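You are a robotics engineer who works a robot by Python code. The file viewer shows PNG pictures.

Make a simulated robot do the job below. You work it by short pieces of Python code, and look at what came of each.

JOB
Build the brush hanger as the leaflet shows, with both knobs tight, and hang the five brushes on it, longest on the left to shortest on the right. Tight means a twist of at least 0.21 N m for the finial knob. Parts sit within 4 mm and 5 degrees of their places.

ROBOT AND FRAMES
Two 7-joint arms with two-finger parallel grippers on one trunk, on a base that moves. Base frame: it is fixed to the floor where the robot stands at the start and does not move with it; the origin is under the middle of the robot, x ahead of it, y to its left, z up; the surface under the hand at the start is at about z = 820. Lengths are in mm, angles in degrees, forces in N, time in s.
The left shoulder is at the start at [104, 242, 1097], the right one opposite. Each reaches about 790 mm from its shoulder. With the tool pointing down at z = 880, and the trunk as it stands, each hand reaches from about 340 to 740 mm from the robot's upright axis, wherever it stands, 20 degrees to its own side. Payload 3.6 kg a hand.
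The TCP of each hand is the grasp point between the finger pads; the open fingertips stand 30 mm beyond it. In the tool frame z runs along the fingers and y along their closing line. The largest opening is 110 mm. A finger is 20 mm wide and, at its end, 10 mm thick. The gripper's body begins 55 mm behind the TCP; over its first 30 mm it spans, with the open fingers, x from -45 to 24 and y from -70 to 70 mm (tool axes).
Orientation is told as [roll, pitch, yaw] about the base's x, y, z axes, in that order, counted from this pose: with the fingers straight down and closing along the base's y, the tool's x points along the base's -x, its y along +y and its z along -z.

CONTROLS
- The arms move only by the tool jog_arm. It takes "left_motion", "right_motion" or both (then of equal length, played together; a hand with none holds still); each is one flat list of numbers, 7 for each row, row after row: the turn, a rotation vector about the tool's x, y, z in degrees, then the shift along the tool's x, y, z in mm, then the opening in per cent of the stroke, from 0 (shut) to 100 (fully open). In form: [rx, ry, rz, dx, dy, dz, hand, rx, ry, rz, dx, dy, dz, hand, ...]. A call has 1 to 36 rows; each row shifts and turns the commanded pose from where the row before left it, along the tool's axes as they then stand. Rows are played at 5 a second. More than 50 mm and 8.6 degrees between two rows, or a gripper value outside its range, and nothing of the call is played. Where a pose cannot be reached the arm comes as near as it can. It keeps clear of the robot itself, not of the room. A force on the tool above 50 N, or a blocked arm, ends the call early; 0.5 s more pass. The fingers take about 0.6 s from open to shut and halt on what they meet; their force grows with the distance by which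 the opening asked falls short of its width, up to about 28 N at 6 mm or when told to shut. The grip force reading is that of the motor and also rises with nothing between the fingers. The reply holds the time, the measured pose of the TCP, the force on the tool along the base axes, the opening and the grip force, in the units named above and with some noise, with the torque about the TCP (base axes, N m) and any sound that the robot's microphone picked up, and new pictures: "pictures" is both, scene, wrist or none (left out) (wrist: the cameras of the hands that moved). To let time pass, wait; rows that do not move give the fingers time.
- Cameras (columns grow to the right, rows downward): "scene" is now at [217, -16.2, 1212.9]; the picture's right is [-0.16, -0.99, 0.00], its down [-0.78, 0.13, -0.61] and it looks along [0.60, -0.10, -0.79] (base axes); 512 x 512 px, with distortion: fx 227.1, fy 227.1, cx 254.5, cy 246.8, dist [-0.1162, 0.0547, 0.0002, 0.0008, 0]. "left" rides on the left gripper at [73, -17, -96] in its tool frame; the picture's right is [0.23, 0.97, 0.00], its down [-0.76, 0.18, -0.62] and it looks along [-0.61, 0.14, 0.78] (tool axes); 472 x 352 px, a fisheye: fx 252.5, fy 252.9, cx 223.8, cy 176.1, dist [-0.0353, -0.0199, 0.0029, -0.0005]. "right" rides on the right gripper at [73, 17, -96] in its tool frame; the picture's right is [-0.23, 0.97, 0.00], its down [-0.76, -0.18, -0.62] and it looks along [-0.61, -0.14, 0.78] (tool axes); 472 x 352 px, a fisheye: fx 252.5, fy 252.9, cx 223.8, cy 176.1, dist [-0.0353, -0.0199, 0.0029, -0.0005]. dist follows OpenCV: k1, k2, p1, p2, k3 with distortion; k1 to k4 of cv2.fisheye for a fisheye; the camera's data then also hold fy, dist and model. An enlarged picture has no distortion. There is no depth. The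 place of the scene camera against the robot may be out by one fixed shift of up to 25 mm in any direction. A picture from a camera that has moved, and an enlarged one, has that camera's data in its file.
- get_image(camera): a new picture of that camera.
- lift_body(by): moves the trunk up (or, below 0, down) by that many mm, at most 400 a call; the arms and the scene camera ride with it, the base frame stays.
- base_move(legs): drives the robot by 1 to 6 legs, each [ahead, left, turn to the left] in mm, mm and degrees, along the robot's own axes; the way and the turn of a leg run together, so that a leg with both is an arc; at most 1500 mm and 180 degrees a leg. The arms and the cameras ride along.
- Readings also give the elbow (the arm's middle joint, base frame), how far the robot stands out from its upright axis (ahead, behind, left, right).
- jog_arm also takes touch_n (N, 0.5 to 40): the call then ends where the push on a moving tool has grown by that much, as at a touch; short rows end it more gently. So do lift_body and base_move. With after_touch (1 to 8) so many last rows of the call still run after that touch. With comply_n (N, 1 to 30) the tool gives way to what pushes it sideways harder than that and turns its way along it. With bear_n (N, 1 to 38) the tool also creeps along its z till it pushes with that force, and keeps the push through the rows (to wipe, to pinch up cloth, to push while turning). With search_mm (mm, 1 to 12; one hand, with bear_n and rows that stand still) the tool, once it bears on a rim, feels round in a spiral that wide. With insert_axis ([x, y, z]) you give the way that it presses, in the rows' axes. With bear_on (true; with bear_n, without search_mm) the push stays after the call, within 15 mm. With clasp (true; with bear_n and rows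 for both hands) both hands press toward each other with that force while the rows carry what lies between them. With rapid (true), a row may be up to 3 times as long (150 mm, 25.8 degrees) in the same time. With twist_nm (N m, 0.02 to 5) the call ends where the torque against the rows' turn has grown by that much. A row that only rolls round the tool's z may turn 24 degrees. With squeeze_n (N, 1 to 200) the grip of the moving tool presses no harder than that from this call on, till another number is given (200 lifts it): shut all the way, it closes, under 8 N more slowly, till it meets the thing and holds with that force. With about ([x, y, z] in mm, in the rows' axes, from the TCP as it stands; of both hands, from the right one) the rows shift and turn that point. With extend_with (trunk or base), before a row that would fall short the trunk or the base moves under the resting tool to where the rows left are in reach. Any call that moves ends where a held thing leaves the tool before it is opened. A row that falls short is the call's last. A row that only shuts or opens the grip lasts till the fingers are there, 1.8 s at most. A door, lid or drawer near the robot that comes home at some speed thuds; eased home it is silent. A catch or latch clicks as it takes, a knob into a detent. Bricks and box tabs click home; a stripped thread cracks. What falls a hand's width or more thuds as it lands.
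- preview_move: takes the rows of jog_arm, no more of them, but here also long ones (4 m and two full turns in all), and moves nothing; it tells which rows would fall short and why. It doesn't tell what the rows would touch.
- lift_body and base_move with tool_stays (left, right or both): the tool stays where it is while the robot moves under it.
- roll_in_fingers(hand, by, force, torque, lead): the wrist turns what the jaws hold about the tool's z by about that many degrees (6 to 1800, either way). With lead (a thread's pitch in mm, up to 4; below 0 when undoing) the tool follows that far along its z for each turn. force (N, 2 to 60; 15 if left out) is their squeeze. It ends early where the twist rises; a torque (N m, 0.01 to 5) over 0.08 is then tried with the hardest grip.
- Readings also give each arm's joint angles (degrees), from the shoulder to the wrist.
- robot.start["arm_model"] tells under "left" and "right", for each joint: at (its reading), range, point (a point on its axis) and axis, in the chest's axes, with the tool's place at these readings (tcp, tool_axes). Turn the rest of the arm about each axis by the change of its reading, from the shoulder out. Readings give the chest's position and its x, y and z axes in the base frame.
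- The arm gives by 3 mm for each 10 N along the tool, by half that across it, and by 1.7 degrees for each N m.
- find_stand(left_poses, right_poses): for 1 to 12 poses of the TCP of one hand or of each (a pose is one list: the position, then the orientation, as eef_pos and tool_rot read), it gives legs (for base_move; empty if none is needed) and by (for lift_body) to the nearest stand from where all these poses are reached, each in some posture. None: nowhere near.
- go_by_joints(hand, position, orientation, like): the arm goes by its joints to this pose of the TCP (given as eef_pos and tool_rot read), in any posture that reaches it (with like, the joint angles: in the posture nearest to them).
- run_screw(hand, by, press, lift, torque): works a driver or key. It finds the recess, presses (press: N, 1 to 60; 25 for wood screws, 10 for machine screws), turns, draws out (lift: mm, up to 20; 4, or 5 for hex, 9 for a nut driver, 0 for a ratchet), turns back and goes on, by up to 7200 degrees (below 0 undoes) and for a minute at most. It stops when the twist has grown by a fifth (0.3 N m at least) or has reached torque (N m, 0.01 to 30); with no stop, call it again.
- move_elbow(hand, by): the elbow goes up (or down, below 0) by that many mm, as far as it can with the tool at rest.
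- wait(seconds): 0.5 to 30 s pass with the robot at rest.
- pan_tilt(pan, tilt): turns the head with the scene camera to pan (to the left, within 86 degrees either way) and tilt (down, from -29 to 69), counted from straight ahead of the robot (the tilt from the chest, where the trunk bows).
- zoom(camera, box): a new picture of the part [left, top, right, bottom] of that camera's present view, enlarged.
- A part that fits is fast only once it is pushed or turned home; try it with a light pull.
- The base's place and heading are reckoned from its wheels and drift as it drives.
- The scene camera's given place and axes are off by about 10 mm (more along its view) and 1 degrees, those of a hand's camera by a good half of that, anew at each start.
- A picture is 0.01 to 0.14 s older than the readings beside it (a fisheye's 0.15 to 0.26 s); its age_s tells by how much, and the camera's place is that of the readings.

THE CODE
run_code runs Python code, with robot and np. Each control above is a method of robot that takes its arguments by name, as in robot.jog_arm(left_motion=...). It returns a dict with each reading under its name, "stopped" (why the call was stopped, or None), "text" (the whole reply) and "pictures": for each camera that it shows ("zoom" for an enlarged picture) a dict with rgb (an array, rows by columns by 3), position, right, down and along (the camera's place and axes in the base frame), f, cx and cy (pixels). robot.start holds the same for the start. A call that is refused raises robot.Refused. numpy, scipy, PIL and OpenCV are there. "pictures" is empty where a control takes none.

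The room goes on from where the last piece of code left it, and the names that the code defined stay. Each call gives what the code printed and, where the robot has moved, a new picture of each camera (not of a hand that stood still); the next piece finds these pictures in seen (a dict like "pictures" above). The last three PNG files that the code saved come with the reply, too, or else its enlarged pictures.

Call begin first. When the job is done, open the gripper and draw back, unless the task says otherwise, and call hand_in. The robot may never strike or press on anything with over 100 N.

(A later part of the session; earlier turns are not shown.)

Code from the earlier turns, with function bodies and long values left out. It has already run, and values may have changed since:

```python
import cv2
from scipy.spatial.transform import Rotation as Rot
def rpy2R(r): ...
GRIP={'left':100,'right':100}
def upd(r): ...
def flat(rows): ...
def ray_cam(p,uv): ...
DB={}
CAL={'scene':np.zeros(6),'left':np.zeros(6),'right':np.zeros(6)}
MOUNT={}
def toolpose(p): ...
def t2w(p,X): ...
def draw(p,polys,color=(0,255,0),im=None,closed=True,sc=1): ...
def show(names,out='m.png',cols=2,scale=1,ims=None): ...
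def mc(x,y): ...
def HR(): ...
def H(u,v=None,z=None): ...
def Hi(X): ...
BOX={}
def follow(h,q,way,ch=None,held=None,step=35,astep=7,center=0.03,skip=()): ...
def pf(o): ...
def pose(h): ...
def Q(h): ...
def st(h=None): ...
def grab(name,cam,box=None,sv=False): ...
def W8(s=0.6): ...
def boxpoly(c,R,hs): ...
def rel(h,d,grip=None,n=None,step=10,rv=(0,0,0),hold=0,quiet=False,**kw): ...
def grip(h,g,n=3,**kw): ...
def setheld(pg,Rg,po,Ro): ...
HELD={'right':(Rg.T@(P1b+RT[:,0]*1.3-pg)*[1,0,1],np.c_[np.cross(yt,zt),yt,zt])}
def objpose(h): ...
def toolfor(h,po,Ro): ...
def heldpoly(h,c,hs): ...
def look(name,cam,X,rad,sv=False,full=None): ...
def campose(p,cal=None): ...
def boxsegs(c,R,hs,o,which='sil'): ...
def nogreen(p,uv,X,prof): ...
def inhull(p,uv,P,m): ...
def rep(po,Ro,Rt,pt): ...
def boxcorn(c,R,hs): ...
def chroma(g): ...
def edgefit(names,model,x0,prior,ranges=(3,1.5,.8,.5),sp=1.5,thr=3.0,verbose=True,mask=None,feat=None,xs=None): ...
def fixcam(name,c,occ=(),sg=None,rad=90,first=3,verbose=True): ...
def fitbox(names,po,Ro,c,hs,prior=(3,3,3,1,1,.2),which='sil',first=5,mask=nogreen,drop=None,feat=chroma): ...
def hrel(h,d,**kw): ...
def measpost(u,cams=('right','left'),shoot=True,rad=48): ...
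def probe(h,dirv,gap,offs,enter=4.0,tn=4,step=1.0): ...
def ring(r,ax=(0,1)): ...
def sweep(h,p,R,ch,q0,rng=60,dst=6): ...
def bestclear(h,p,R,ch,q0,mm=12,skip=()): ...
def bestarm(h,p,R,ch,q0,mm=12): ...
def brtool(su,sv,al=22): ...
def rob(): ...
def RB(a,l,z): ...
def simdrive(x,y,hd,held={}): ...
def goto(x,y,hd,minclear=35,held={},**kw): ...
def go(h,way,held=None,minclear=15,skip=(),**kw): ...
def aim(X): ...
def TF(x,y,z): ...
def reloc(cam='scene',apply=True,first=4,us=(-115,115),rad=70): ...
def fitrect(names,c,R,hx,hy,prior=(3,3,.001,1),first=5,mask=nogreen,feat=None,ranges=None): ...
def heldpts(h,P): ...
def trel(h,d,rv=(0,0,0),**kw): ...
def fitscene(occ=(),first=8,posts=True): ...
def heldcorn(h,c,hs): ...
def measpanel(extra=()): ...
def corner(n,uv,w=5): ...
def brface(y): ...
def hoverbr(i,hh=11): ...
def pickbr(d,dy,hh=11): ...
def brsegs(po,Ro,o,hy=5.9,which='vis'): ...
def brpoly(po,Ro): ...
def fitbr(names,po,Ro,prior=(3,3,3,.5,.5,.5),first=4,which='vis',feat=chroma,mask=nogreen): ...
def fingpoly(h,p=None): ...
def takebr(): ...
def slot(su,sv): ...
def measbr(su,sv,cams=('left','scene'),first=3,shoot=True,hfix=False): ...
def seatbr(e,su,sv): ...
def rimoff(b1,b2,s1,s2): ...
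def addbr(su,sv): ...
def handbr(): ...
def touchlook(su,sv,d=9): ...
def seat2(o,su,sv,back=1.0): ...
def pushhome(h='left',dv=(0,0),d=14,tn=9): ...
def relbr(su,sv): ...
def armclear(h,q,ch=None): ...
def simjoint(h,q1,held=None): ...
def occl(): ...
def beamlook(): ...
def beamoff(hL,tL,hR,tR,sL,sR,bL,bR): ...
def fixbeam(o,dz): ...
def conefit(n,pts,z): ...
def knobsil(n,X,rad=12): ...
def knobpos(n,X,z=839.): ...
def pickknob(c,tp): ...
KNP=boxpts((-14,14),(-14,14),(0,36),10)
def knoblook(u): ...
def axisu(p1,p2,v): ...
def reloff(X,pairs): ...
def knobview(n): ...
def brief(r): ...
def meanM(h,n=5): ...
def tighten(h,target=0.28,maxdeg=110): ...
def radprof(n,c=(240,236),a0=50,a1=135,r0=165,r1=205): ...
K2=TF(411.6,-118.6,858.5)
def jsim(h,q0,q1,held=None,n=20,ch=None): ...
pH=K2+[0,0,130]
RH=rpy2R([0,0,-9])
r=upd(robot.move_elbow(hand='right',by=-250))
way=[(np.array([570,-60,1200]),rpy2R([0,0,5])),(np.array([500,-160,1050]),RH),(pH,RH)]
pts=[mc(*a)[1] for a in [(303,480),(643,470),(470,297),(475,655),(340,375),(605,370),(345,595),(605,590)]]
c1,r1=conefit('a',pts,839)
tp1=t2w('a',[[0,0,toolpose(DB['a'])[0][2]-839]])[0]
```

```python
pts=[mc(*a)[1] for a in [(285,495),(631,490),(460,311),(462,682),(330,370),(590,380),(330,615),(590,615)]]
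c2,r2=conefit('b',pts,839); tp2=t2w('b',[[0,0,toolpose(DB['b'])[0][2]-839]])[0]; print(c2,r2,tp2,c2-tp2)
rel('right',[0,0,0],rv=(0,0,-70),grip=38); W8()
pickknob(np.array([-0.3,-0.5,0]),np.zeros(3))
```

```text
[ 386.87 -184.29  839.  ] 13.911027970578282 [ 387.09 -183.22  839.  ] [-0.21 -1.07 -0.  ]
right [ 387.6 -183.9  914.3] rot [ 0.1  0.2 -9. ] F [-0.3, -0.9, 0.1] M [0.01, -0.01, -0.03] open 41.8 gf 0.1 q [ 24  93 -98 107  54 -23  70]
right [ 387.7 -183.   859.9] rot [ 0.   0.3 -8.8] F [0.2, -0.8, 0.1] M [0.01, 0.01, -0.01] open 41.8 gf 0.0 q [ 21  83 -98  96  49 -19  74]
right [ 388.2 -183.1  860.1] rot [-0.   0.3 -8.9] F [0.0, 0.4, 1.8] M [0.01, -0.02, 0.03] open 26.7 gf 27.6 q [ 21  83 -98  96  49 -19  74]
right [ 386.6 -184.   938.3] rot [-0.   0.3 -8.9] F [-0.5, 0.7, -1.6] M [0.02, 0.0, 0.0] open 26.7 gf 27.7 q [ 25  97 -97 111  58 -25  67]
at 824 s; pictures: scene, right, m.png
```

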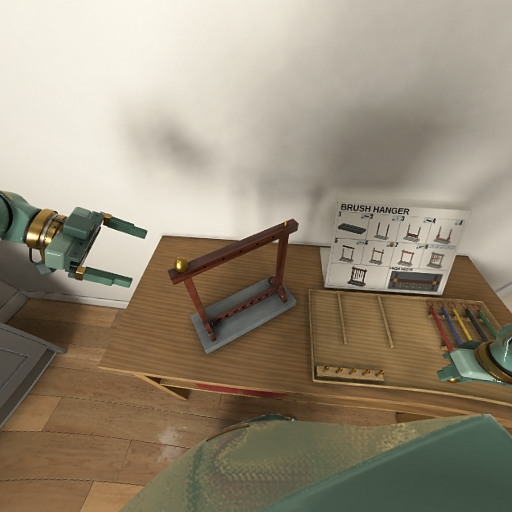

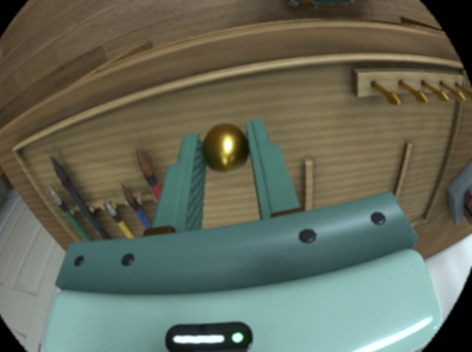

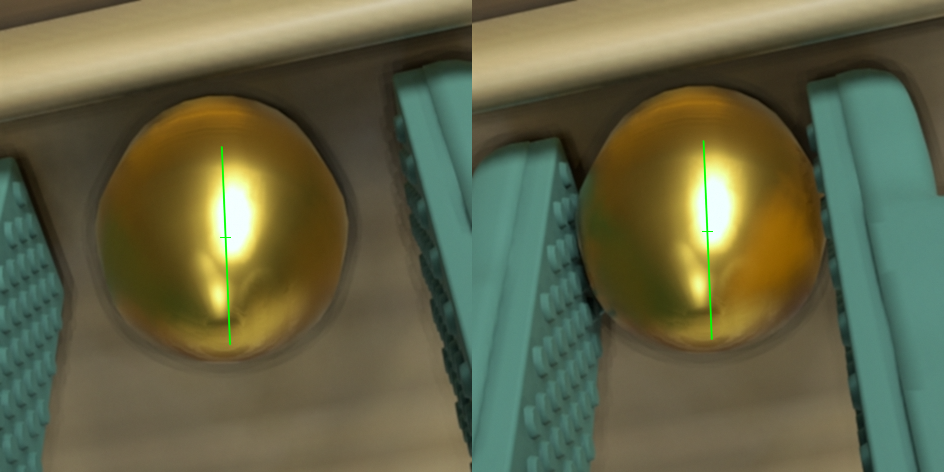

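```python
HP=heldpts('right',KNP)
RK=rpy2R([0,0,116.3])
way=[(np.array([470,-170,1060]),rpy2R([0,0,10])),(np.array([590,-60,1200]),rpy2R([0,0,50])),(np.array([670,110,1250]),rpy2R([0,0,100])),(H(125.3,0,309.7+35+45),RK)]
pf(follow('right',Q('right'),way,held=HP))
print(Hi(pose('left')[0]))
```

```text
q [ 27. 110. -74. 120.  95. -47.  31.] marg 24 err 0.0 dq 10 clear 72.0 held-tray
    q [  32.   89.  -30.  119.  125. -110.   27.] marg 21 err 0.0 dq 14 clear 189.9 held-tray
    q [  70.   50.  -53.  103.  142. -149.   20.] marg 15 err 0.0 dq 12 clear 74.7 held-beam
    q [  73.   35.  -56.   94.  136. -149.    7.] marg 15 err 0.0 dq 5 clear 42.6 held-postR
[-213.89   60.28  349.06]
at 824 s; pictures: none, as the robot has not moved
```

```python
go('right',way,held=HP)
# left camera pose options looking at the right stud
def camtool(h,campos,target,up=np.array([0,0,1.]),off=(0,0)):
    """tool pose such that hand camera sits at campos, looking at target, camera on top (tool +x up) if up=+z"""
    sg=-1 if h=='left' else 1
    cpos=np.array([73,17*sg,-96.]); al=np.array([-0.61,-0.14*sg,0.78]); al/=np.linalg.norm(al)
    al=Rot.from_rotvec(np.radians([0,off[0],0])).as_matrix()@al
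    d=np.array(target,float)-campos; d/=np.linalg.norm(d)
    def fr(a,u):
        y=np.cross(a,u); y/=np.linalg.norm(y); return np.c_[a,y,np.cross(a,y)]
    R=fr(d,np.array(up,float))@fr(al,np.array([1,0,0.])).T
    return np.array(campos)-R@cpos,R
print(toolpose(DB['t3']), campose(DB['t3'])[0], Hi(campose(DB['t3'])[0]))
W8(); look('a','left',H(125,0,335),45); look('b','scene',H(125,0,335),45); show(['a','b'])
```

```text
plan clear (42.6, 'held-postR') marg 15
right [ 692.4  195.8 1240.5] rot [  0.   -0.3 116.1] F [0.0, 0.0, -0.9] M [-0.03, 0.01, 0.01] open 26.7 gf 28.3 q [  76   37  -61   94  134 -142    4]
Traceback (most recent call last):
  File "code155", line 14, in <module>
    print(toolpose(DB['t3']), campose(DB['t3'])[0], Hi(campose(DB['t3'])[0]))
          ~~~~~~~~^^^^^^^^^^
  File "code18", line 6, in toolpose
    o,Rc=campose(p); cp,cR=camtool(p['cam']); tR=Rc@cR.T; return o-tR@cp,tR
                           ~~~~~~~^^^^^^^^^^
TypeError: camtool() missing 2 required positional arguments: 'campos' and 'target'
at 830 s; pictures: scene, right
```

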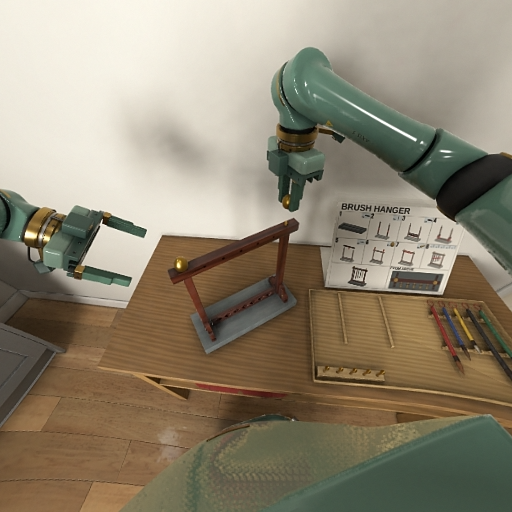

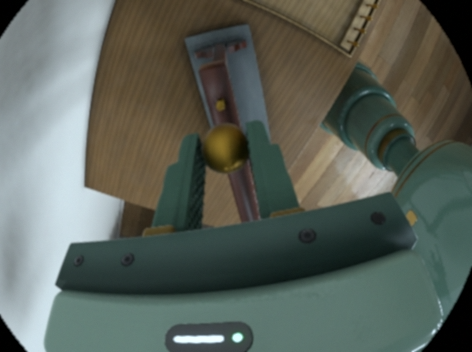

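```python
camaim=camtool
def camtool(c):
    mp,mR=MOUNT[c]; k=CAL[c]; return mp+mR@k[:3], mR@Rot.from_rotvec(np.radians(k[3:])).as_matrix()
print(Hi(campose(DB['t3'])[0]))
W8(); look('a','left',H(125,0,335),45); look('b','scene',H(125,0,335),45); look('c','right',H(125,0,305),30)
ax=[t2w('c',[[0,0,0],[0,0,95]])]
show(['a','b','c'],ims=[draw(n,ax) for n in 'abc'])
```

```text
[-344.31   95.86  293.23]
at 831 s; pictures: scene, m.png
```

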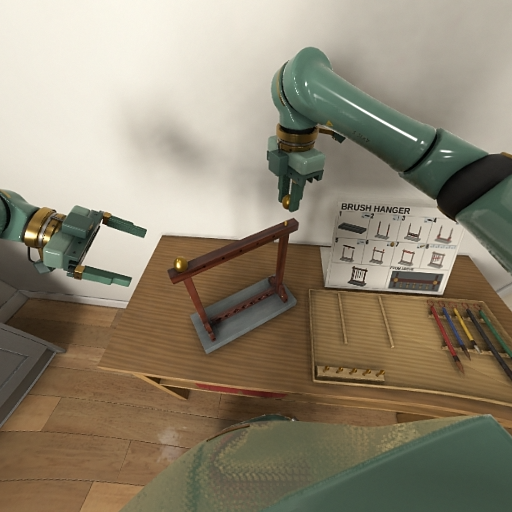

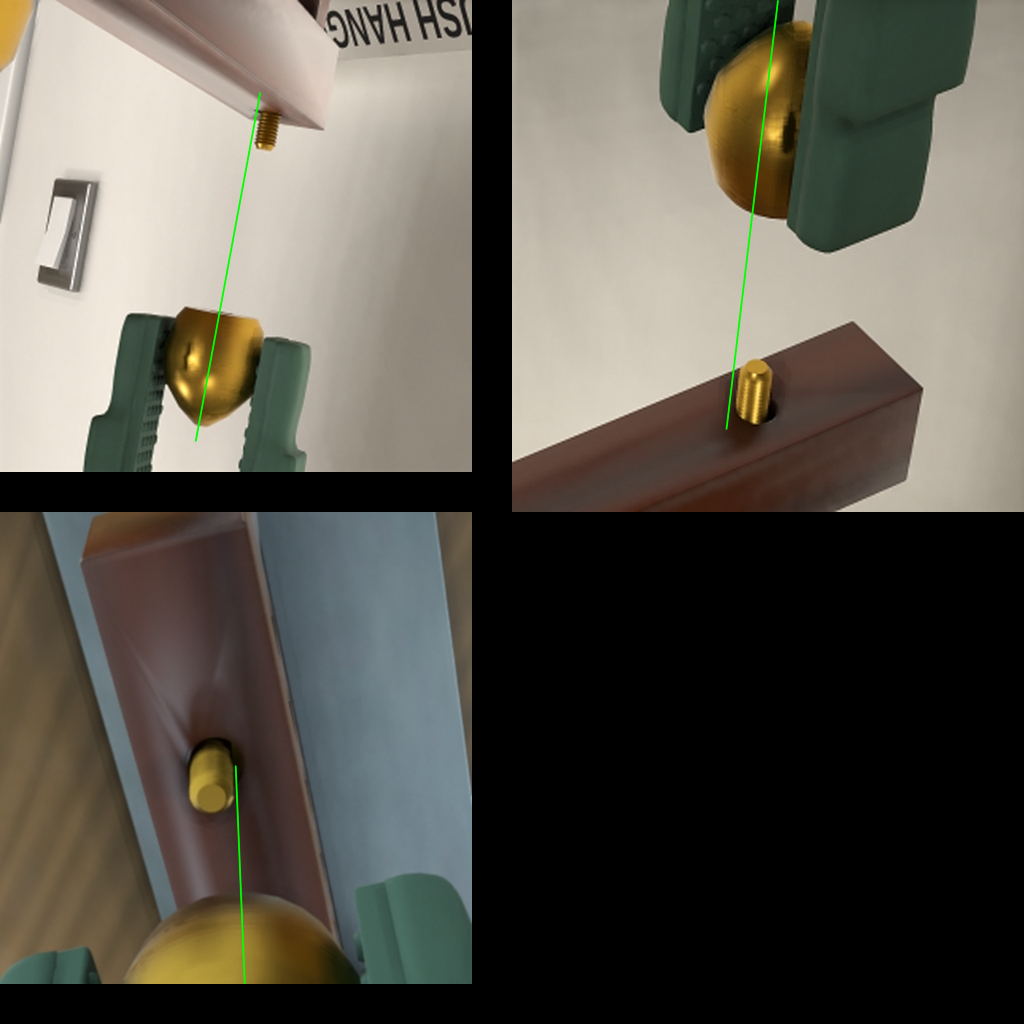

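```python
rel('right',HR()@[1.5,3.5,-36],rv=(0,0,42),touch_n=3)
W8(); look('a','left',H(126,2,318),22); look('b','scene',H(126,2,318),22)
show(['a','b'])
```

```text
right [ 694.6  194.9 1205.2] rot [ -0.1  -0.2 158.1] F [-0.3, 0.2, -1.5] M [0.01, -0.01, 0.0] open 26.7 gf 27.9 q [  69   35  -57   93  127 -142  -41]
at 834 s; pictures: scene, right, m.png
```

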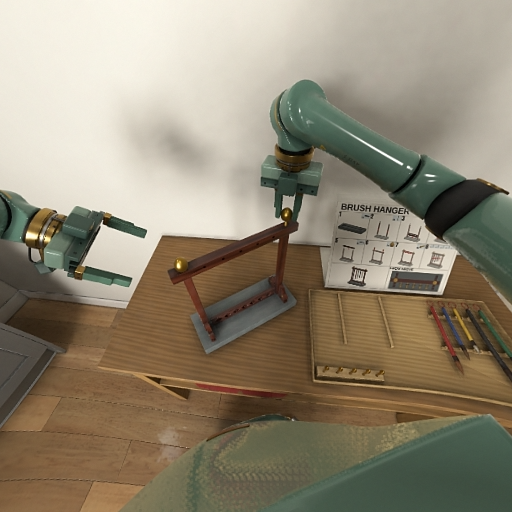

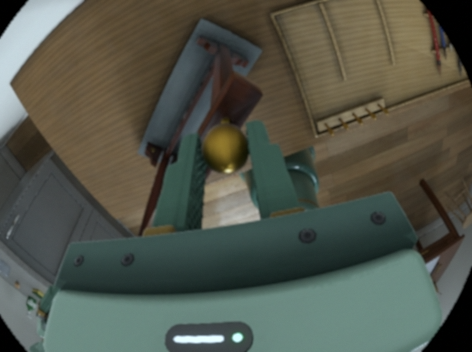

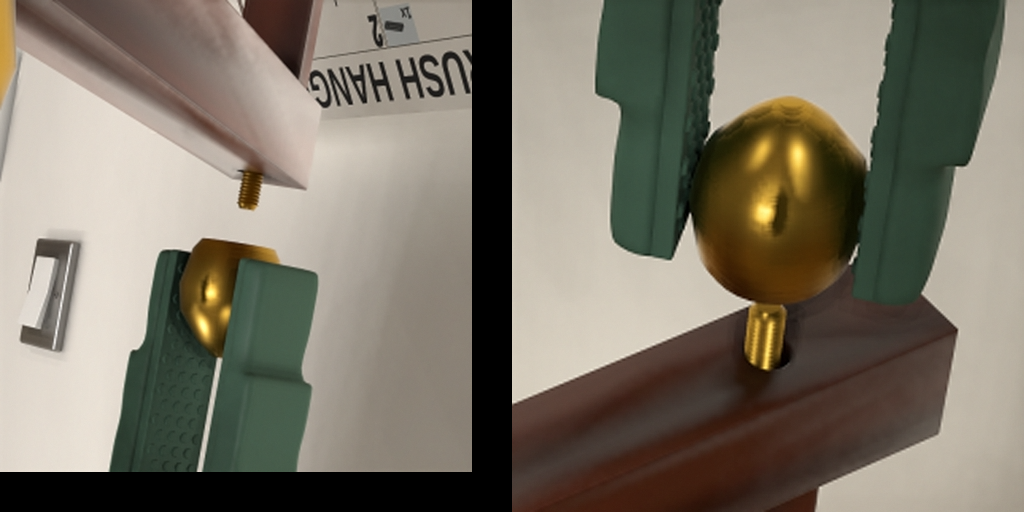

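```python
def crop(n,new,cx,cy,hw,sc):
    """virtual zoom of stored (undistorted) picture"""
    p=dict(DB[n]); M=np.array([[sc,0,-(cx-hw)*sc],[0,sc,-(cy-hw)*sc]],float)
    p['rgb']=cv2.warpAffine(np.ascontiguousarray(p['rgb']),M,(int(2*hw*sc),)*2,flags=cv2.INTER_CUBIC)
    p['f']=p['f']*sc; p['cx']=(p['cx']-(cx-hw))*sc; p['cy']=(p['cy']-(cy-hw))*sc
    if 'fy' in p: p['fy']=p['fy']*sc
    DB[new]=p
def azoff(X,pairs):
    """horizontal offset A-B from views: only azimuths are used (things on vertical axes)"""
    A=[];b=[]
    for pa,pb in pairs:
        n,ua=mc(*pa);_,ub=mc(*pb); o,Rc=campose(DB[n]); da,db=ray_cam(DB[n],[ua,ub])@Rc.T
        D=np.linalg.norm((np.array(X)-o)[:2]); aa,ab=np.arctan2(da[1],da[0]),np.arctan2(db[1],db[0])
        A.append([-np.sin(aa),np.cos(aa)]); b.append(((aa-ab+np.pi)%(2*np.pi)-np.pi)*D)
    x=np.r_[np.linalg.lstsq(np.array(A),np.array(b),rcond=None)[0],0]; print('lateral',np.round(b,2),'offset uv',x@HR()); return x
print({k:v for k,v in DB['a'].items() if k!='rgb'})
crop('a','a2',240,235,80,3); crop('b','b2',265,240,160,1.5); show(['a2','b2'])
```

```text
{'position': array([ 575.09,  644.1 , 1196.6 ]), 'right': array([ 0.97,  0.15, -0.18]), 'down': array([0.17, 0.08, 0.98]), 'along': array([ 0.17, -0.98,  0.05]), 'f': 1760.8, 'cx': 33.6, 'cy': 382.2, 'age_s': 0.238, 'cam': 'left', 'tool': (array([ 594.33,  524.32, 1201.  ]), array([[-0.01,  1.  ,  0.02],
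       [ 0.57,  0.02, -0.82],
       [-0.82,  0.  , -0.57]]))}
at 834 s; pictures: m.png
```

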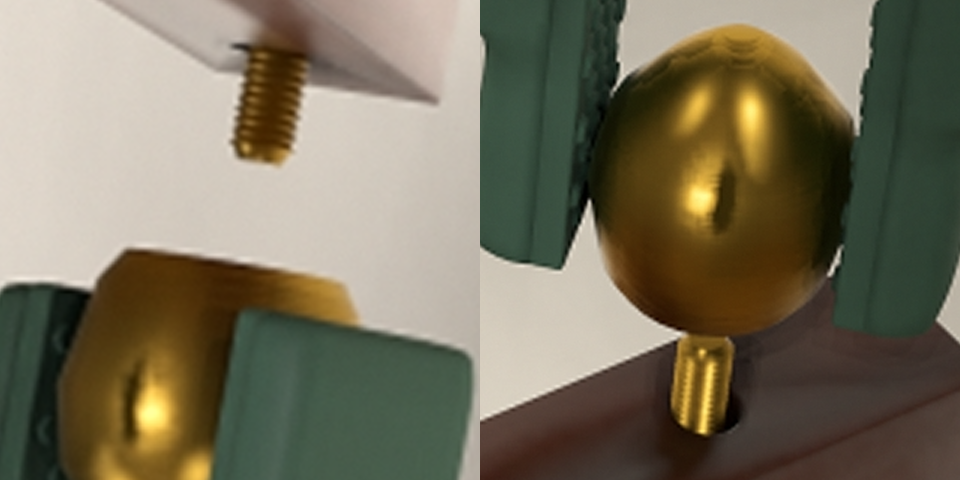

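```python
x=azoff(H(126,2,315),[((262,155),(234.5,265.5)),((704.5,352),(713.5,275.5))])
z0=pose('right')[0][2]
rel('right',x+[0,0,-6],n=2,touch_n=3); W8()
look('a','left',H(126,2,318),22); look('b','scene',H(126,2,318),22)
crop('a','a2',240,235,80,3); crop('b','b2',265,260,160,1.5); show(['a2','b2'])
```

```text
lateral [ 0.63 -0.03] offset uv [0.5  0.54 0.  ]
right [ 694.9  194.4 1199.4] rot [ -0.1  -0.2 158.1] F [-0.3, -0.1, -0.2] M [0.0, -0.04, -0.02] open 26.7 gf 27.8 q [  68   35  -56   93  126 -141  -42]
at 836 s; pictures: scene, right, m.png
```

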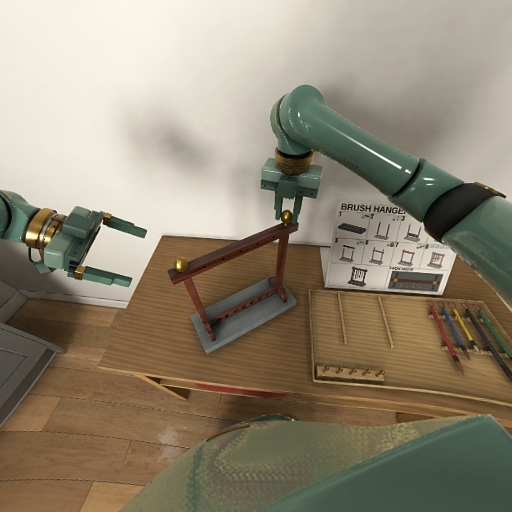

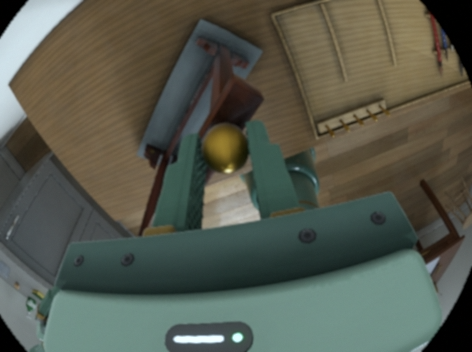

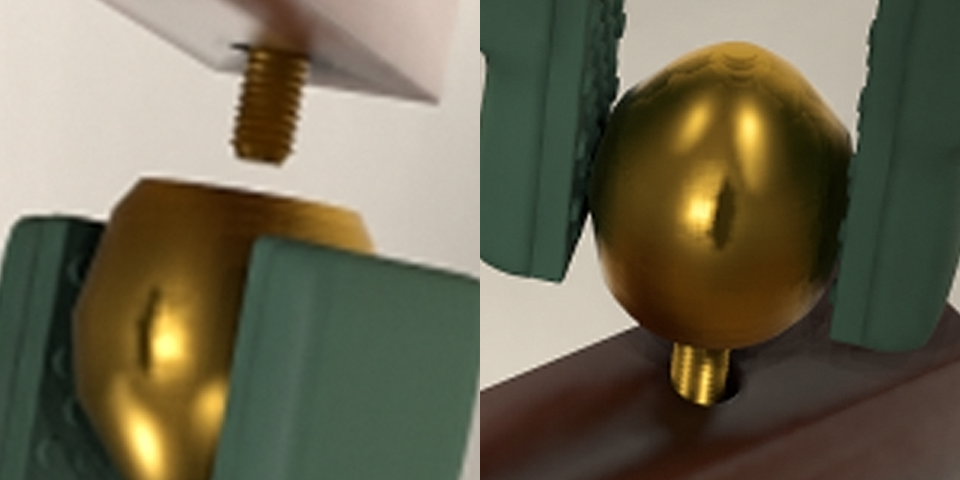

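```python
hrel('right',[0.3,0.4,0],n=1,quiet=True)
z0=pose('right')[0][2]
r=rel('right',[0,0,-13],step=1,touch_n=3,hold=1); print(r['stopped'],z0-pose('right')[0][2]); r=W8(); print(r['right_mean force'])
look('a','left',H(126,2,318),22); look('b','scene',H(126,2,318),22)
crop('a','a2',240,215,80,3); crop('b','b2',265,290,160,1.5); show(['a2','b2'])
```

```text
right [ 695.9  195.  1189.4] rot [  0.   -0.3 158.1] F [1.2, 0.0, -1.0] M [-0.06, 0.06, 0.0] open 26.7 gf 27.8 q [  67   35  -56   93  124 -140  -43]
STOPPED: stopped in row 12 (right hand): the force on the tool changed by as much as was asked; the commanded pose now lies on the row's line, as far along as the tool got
stopped in row 12 (right hand): the force on the tool changed by as much as was asked; the commanded pose now lies on the row's line, as far along as the tool got 10.199999999999818
[-0.59, 0.16, -1.23]
at 840 s; pictures: scene, right, m.png
```

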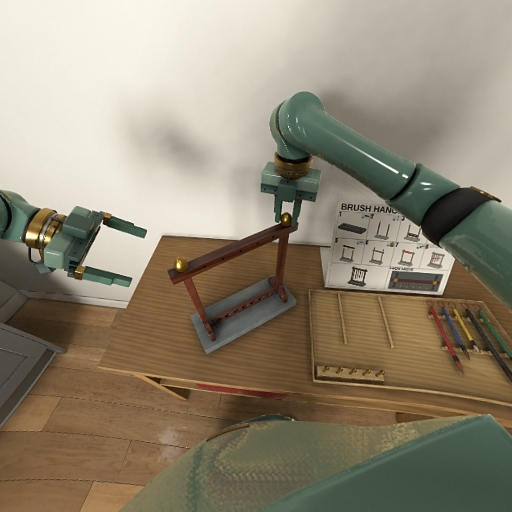

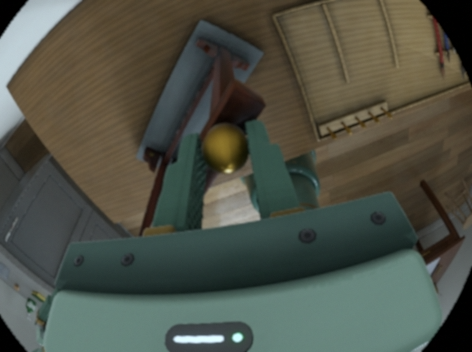

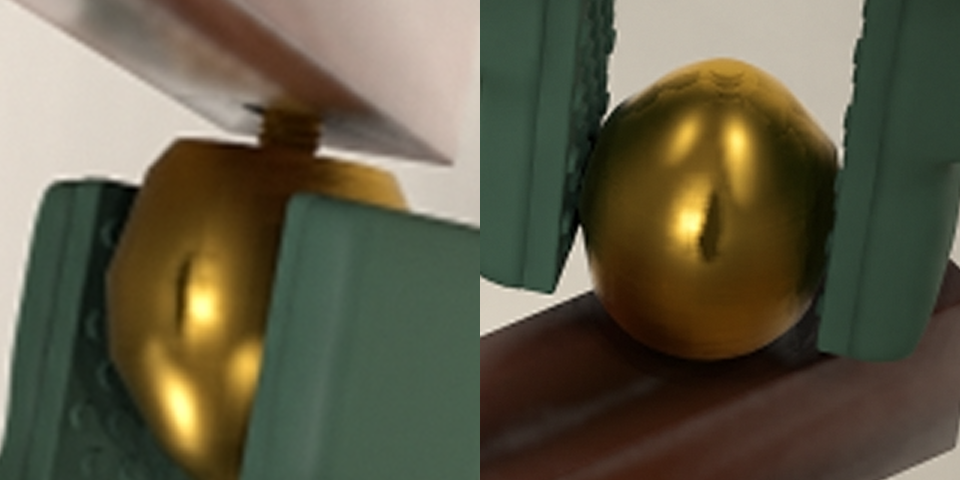

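```python
grip('right',36); HELD.pop('right',None)
i1=knobview('a'); rel('right',[0,0,0],rv=(0,0,-90)); i2=knobview('b'); show(['a','b'],ims=[i1,i2])
```

```text
right [ 696.   193.3 1189.1] rot [  0.   -0.3 158.1] F [0.1, -0.3, -0.2] M [0.04, 0.0, 0.01] open 39.5 gf 0.0 q [  66   35  -56   93  124 -140  -43]
right [ 694.5  195.  1190.3] rot [-0.4 -0.8 67.9] F [0.3, 0.1, 0.4] M [-0.02, -0.01, 0.01] open 39.5 gf 0.1 q [  77   40  -73   94  121 -121   38]
at 845 s; pictures: scene, right, m.png
```

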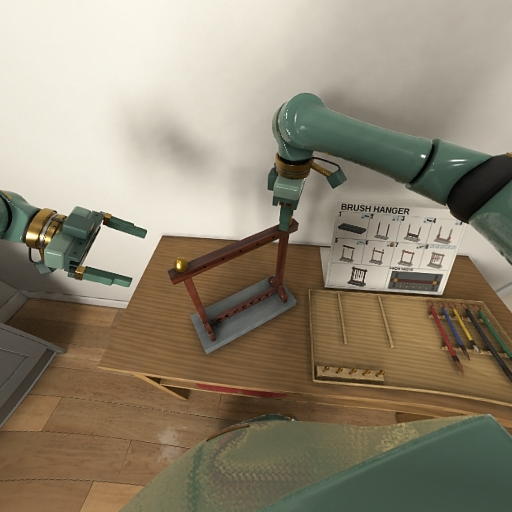

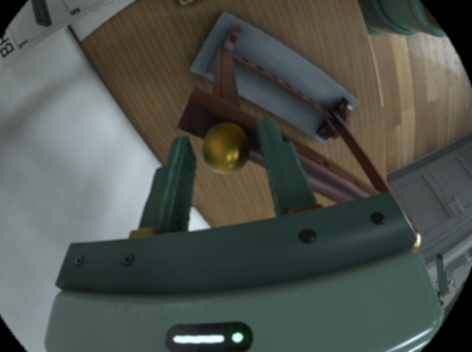

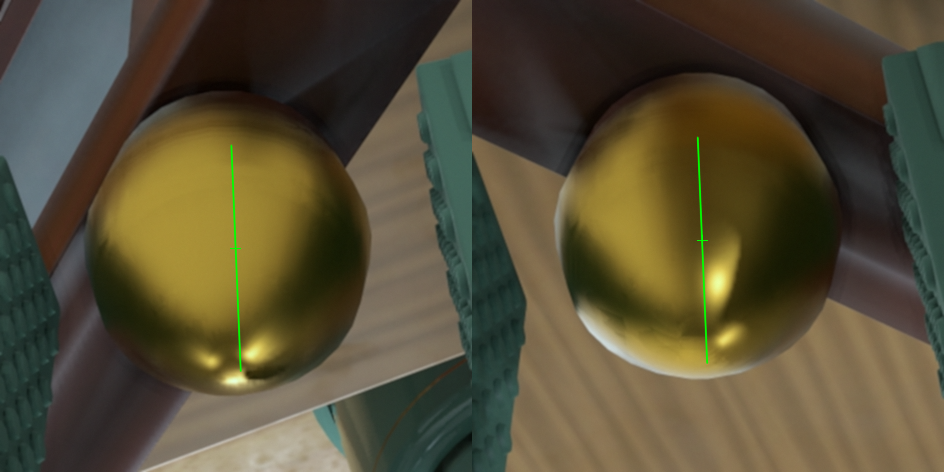

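```python
r=upd(robot.roll_in_fingers(hand='right',by=360,force=15,torque=0.08,lead=1.0)); brief(r); GRIP['right']=r['right_opening']/1.1
look('a','left',H(126,2,318),22); crop('a','a2',240,215,80,3); i2=knobview('b'); show(['a2','b'],ims=[DB['a2']['rgb'],i2])
```

```text
['time: 871.0', 'right_eef_pos: [695.7, 189.5, 1188.5]', 'right_tool_rot: [-0.3, -0.8, 67.6]', 'right_mean force: [-0.1, -0.17, 0.25]', 'right_moment: [0.01, 0.01, 0.01]', 'right_opening: 41.6', 'right_joint angles: [86.9, 41.3, -86.5, 93.7, 121.5, -109.3, 32.3]', 'fingers rolled: 360.0', 'strokes: 4']
at 872 s; pictures: scene, m.png
```

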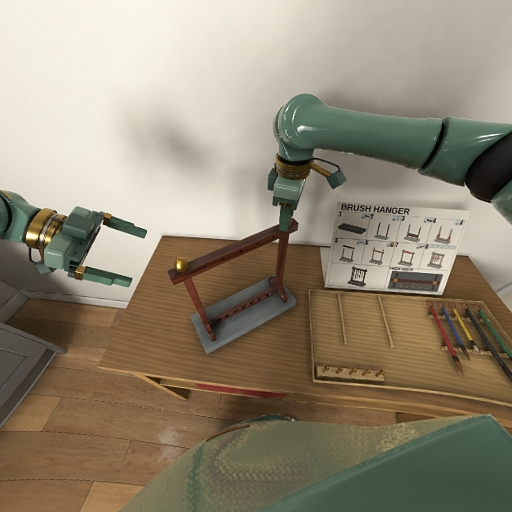

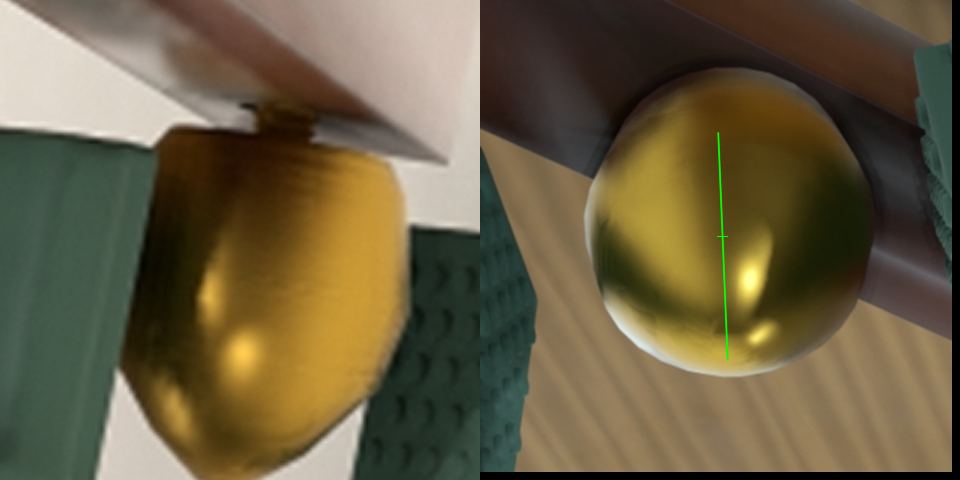

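```python
trel('right',[0.5,1.2,0],n=1)
r=upd(robot.roll_in_fingers(hand='right',by=1800,force=15,torque=0.08,lead=1.0)); brief(r); GRIP['right']=r['right_opening']/1.1
look('a','left',H(126,2,318),22); crop('a','a2',240,215,80,3); i2=knobview('b'); show(['a2','b'],ims=[DB['a2']['rgb'],i2])
```

```text
right [ 694.9  194.2 1188.6] rot [-0.3 -0.8 67.7] F [0.0, -1.1, 0.1] M [0.01, 0.03, 0.02] open 41.6 gf 0.0 q [  87   41  -87   94  122 -109   33]
['time: 942.6', 'right_eef_pos: [692.4, 188.3, 1185.3]', 'right_tool_rot: [-0.3, -0.9, 77.7]', 'right_mean force: [0.29, -0.18, -0.14]', 'right_moment: [0.03, -0.05, -0.01]', 'right_opening: 41.5', 'right_joint angles: [87.3, 41.4, -87.5, 94.0, 121.4, -108.3, 21.9]', 'fingers rolled: 1054.0', 'strokes: 9', 'stopped: the twist at the wrist rose to the torque asked for']
at 943 s; pictures: scene, right, m.png
```

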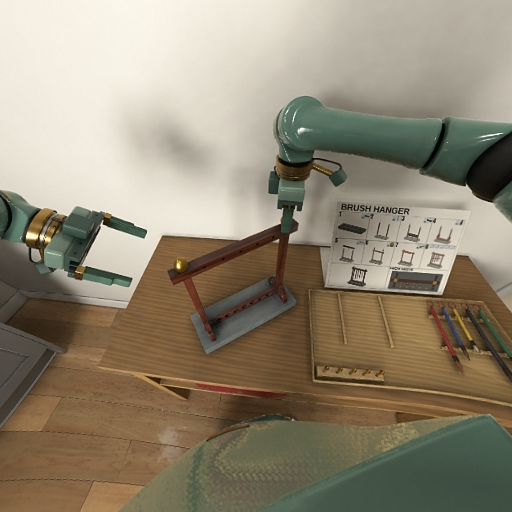

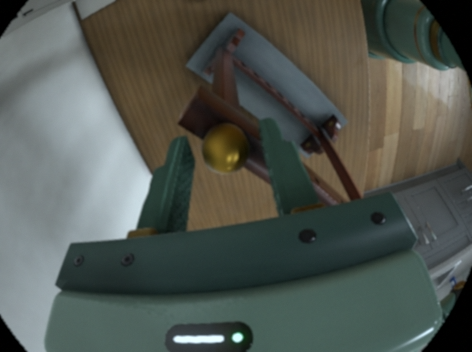

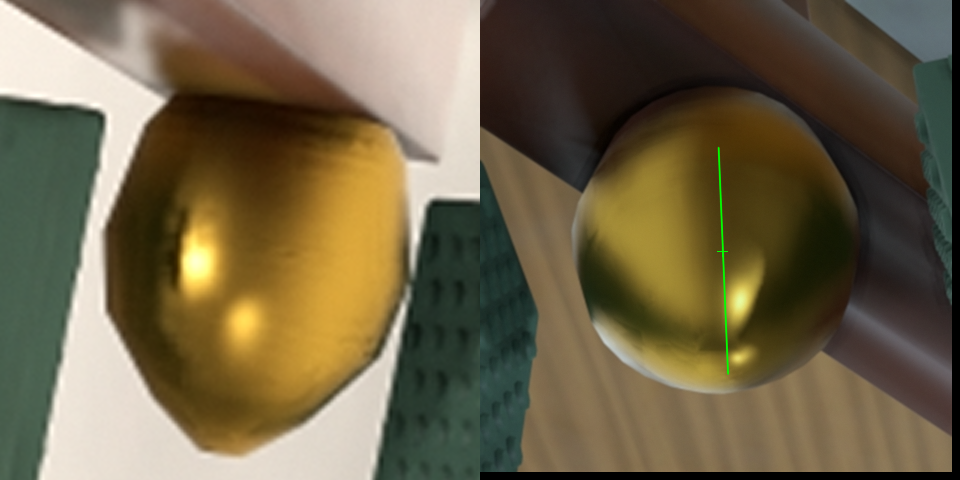

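```python
rel('right',[0,0,0],rv=(0,0,90)); i1=knobview('a'); show(['a'],ims=[i1])
print(Hi(pose('right')[0]))
```

```text
right [ 694.6  193.1 1185.1] rot [ -0.3  -0.8 168.1] F [-0.9, 0.2, -0.1] M [-0.01, -0.02, 0.01] open 41.5 gf 0.0 q [  78   40  -74   93  122 -121  -63]
[126.15   3.07 334.36]
at 947 s; pictures: scene, right, m.png
```

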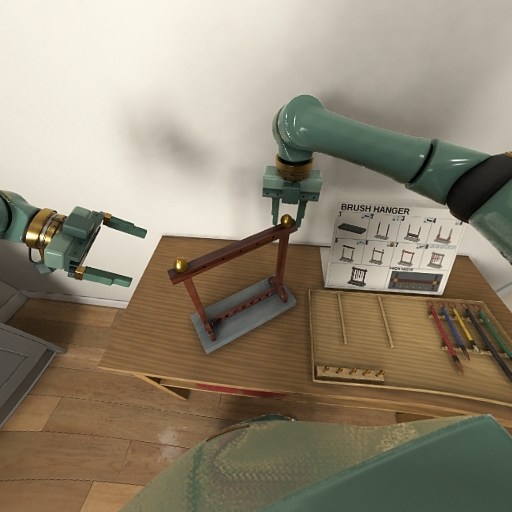

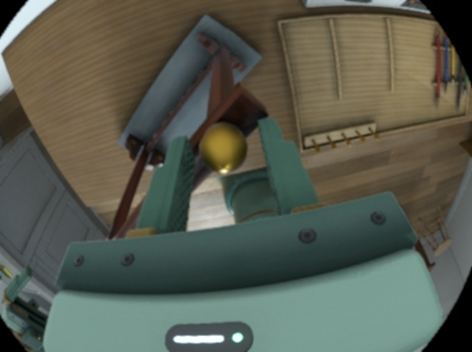

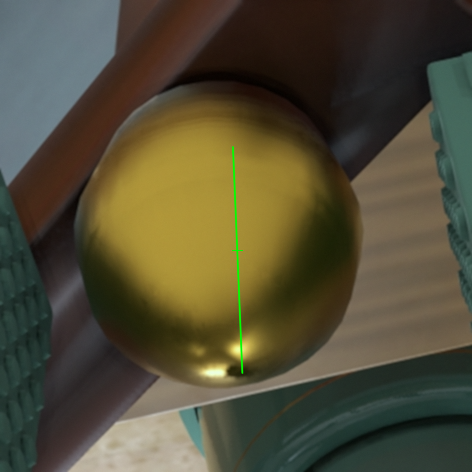

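```python
trel('right',[0,-1.2,0],n=1)
m0=meanM('right',3); grip('right',0,squeeze_n=200); print(m0,meanM('right',3))
def steps(n,a,lim=0.45):
    log=[]
    for i in range(n):
        r=upd(robot.jog_arm(right_motion=flat([[0,0,a,0,0,a/360,0]])))
        ex=[l for l in r['text'].split('\n') if 'sound' in l or 'crack' in l or 'heard' in l]
        m=round(r['right_moment'][2]-m0[2],2); log.append((float(m),r['right_opening']))
        if ex or m>lim or r['stopped']: print(ex,r['stopped']); break
    print(log); st('right')
steps(25,2.5)
```

```text
right [ 695.3  194.2 1185.6] rot [ -0.3  -0.9 167.7] F [0.2, 0.0, 1.1] M [-0.01, -0.01, -0.03] open 41.5 gf 0.0 q [  78   40  -74   92  122 -121  -63]
right [ 695.   194.5 1185.5] rot [ -0.2  -0.9 167.7] F [0.4, -1.0, 2.2] M [-0.03, 0.03, 0.0] open 26.6 gf 27.9 q [  78   40  -74   92  122 -121  -63]
[0.01 0.02 0.02] [-0.03  0.    0.02]
[(0.09, 26.6), (0.03, 26.6), (0.07, 26.6), (0.05, 26.6), (0.09, 26.6), (0.05, 26.6), (0.11, 26.6), (0.13, 26.6), (0.06, 26.6), (0.12, 26.6), (0.14, 26.6), (0.17, 26.6), (0.13, 26.6), (0.2, 26.6), (0.2, 26.6), (0.17, 26.6), (0.16, 26.6), (0.17, 26.6), (0.22, 26.6), (0.25, 26.6), (0.21, 26.6), (0.23, 26.6), (0.21, 26.6), (0.26, 26.6), (0.22, 26.6)]
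right [ 694.6  195.9 1185.6] rot [  0.4  -0.5 105.8] F [-0.4, 1.3, 3.2] M [0.06, 0.0, 0.24] open 26.6 gf 27.6 q [  85   41  -84   93  122 -112   -5]
at 965 s; pictures: scene, right
```

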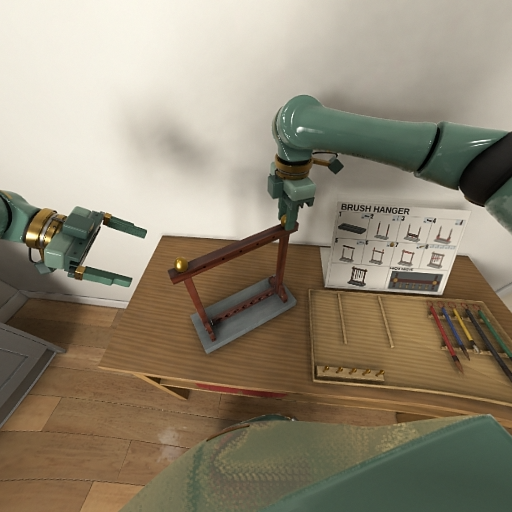

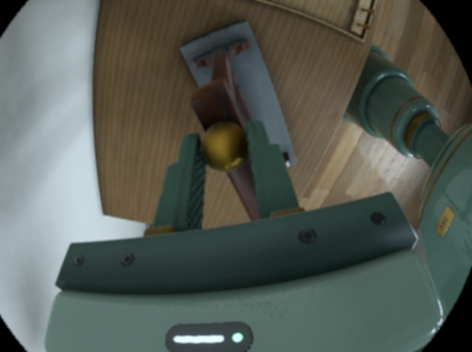

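```python
steps(16,2.5,0.41)
print([round(W8(.5)['right_moment'][2]-m0[2],2) for i in range(6)])
```

```text
[(0.24, 26.7), (0.24, 26.7), (0.25, 26.7), (0.27, 26.6), (0.28, 26.7), (0.24, 26.7), (0.24, 27.1), (0.23, 27.1), (0.18, 27.1), (0.15, 27.1), (0.12, 27.1), (0.08, 26.6), (0.04, 26.5), (0.08, 26.3), (0.14, 26.6), (0.17, 26.5)]
right [ 695.4  194.9 1185.5] rot [ 1.2 -0.2 66. ] F [-1.7, 1.4, 1.2] M [0.02, 0.04, 0.19] open 26.5 gf 27.6 q [  90   41  -91   92  124 -106   32]
[np.float64(0.14), np.float64(0.06), np.float64(0.11), np.float64(0.06), np.float64(0.03), np.float64(0.09)]
at 976 s; pictures: scene, right
```

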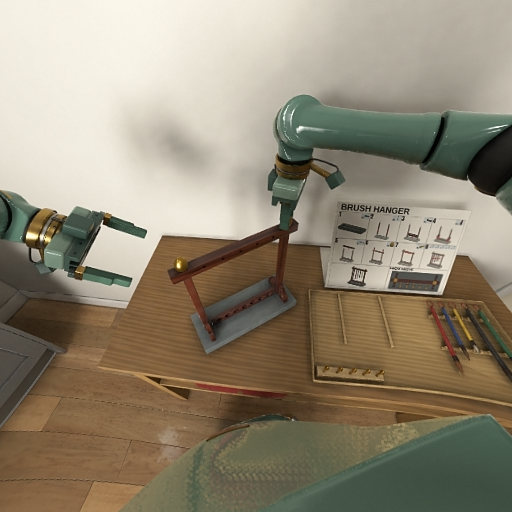

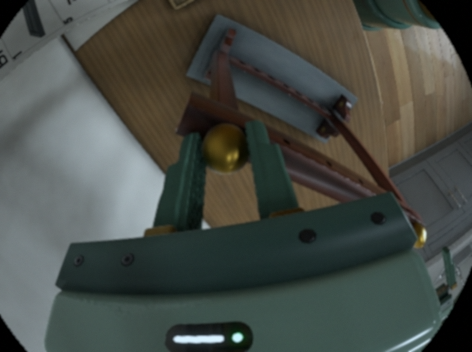

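```python
steps(16,2.0,0.41)
```

```text
[(0.22, 26.5), (0.24, 26.6), (0.29, 26.6), (0.26, 26.6), (0.18, 26.6), (0.33, 26.6), (0.29, 26.6), (0.3, 26.6), (0.34, 26.6), (0.35, 26.6), (0.29, 26.6), (0.33, 26.6), (0.36, 26.6), (0.25, 26.6), (0.33, 26.5), (0.34, 26.4)]
right [ 695.8  194.1 1185.7] rot [ 1.   0.5 33.9] F [-0.4, 0.9, 1.2] M [0.03, -0.01, 0.36] open 26.4 gf 27.6 q [  93   40  -96   92  124 -102   62]
at 984 s; pictures: scene, right
```

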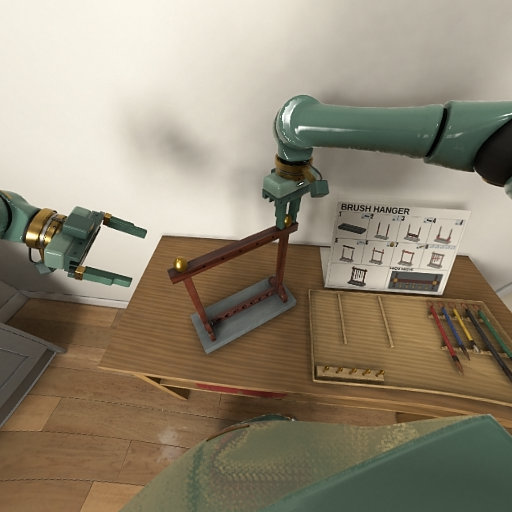

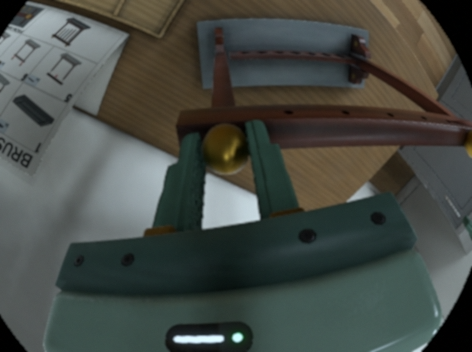

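```python
grip('right',40); W8(); print(Hi(pose('right')[0])); i1=knobview('k')
rel('right',[0,0,60],step=15)
BOX['knobL']=(H(-125.3,0,316),HR(),np.array([14,14,18])); BOX['knobR']=(H(125.3,0,316),HR(),np.array([14,14,18]))
grab('f','scene'); show(['k','f'],ims=[i1,DB['f']['rgb']])
```

```text
right [ 695.8  194.4 1185.7] rot [ 1.   0.4 33.5] F [-0.2, 0.5, -0.3] M [-0.02, -0.01, 0.02] open 43.4 gf 0.0 q [  93   41  -96   92  124 -102   62]
[125.24   4.63 334.86]
right [ 694.9  195.2 1245.4] rot [ 1.   0.3 33.5] F [0.7, -0.1, -0.2] M [0.02, -0.04, -0.01] open 43.4 gf 0.1 q [ 101   40  -96   92  133 -109   65]
at 987 s; pictures: scene, right, m.png
```

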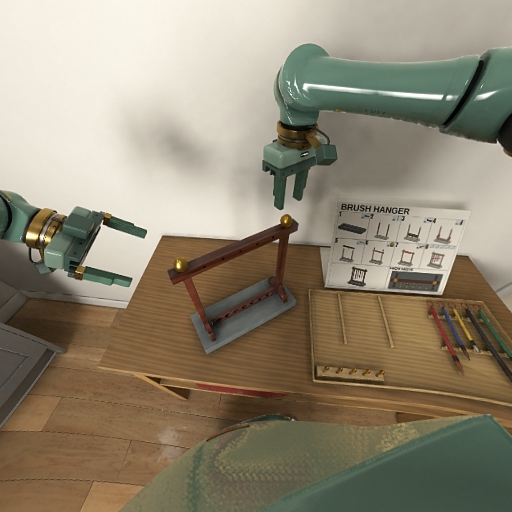

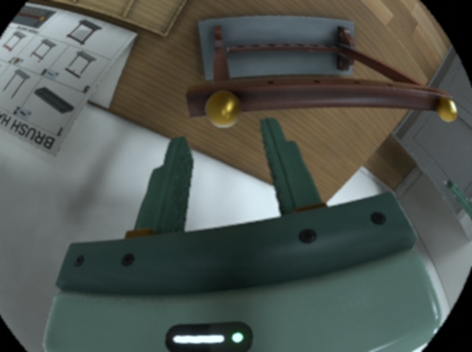

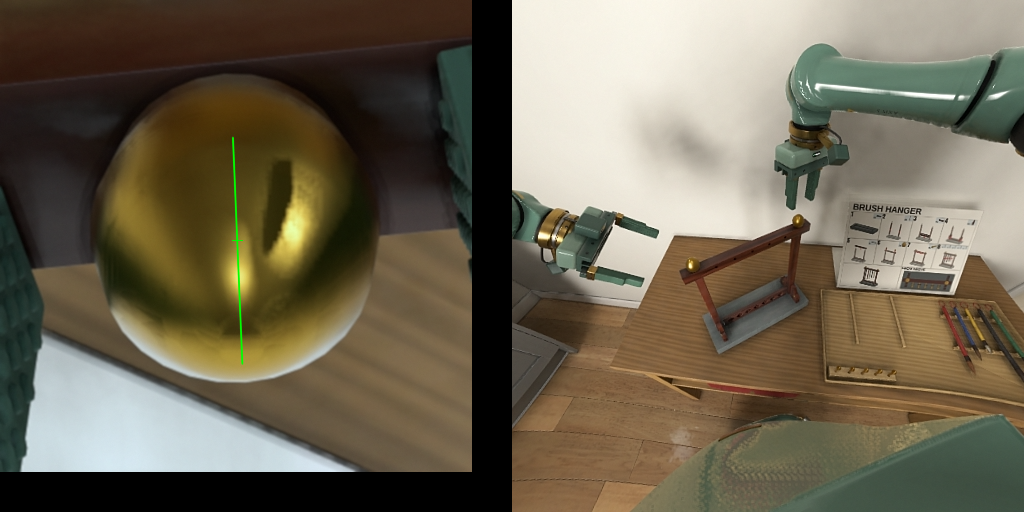

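```python
grab('l1','scene',[425,230,470,275]); grab('l2','scene',[335,255,380,300]); grab('l3','scene',[385,245,455,315]); grab('l4','scene',[310,335,390,415])
show(['l1','l2','l3','l4'])
```

```text
at 987 s; pictures: m.png
```

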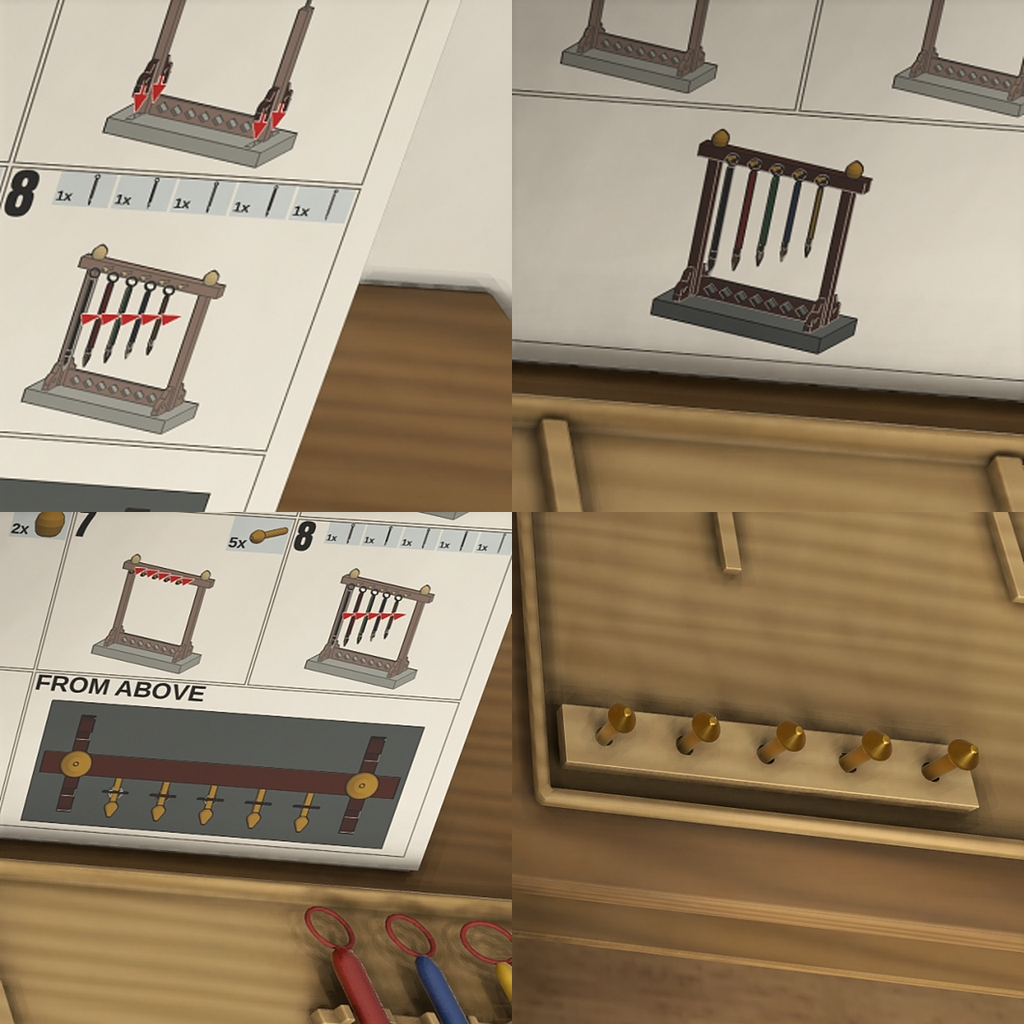

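```python
grab('l5','scene',[385,255,447,317])
show(['l5'],scale=2)
```

```text
at 987 s; pictures: m.png
```

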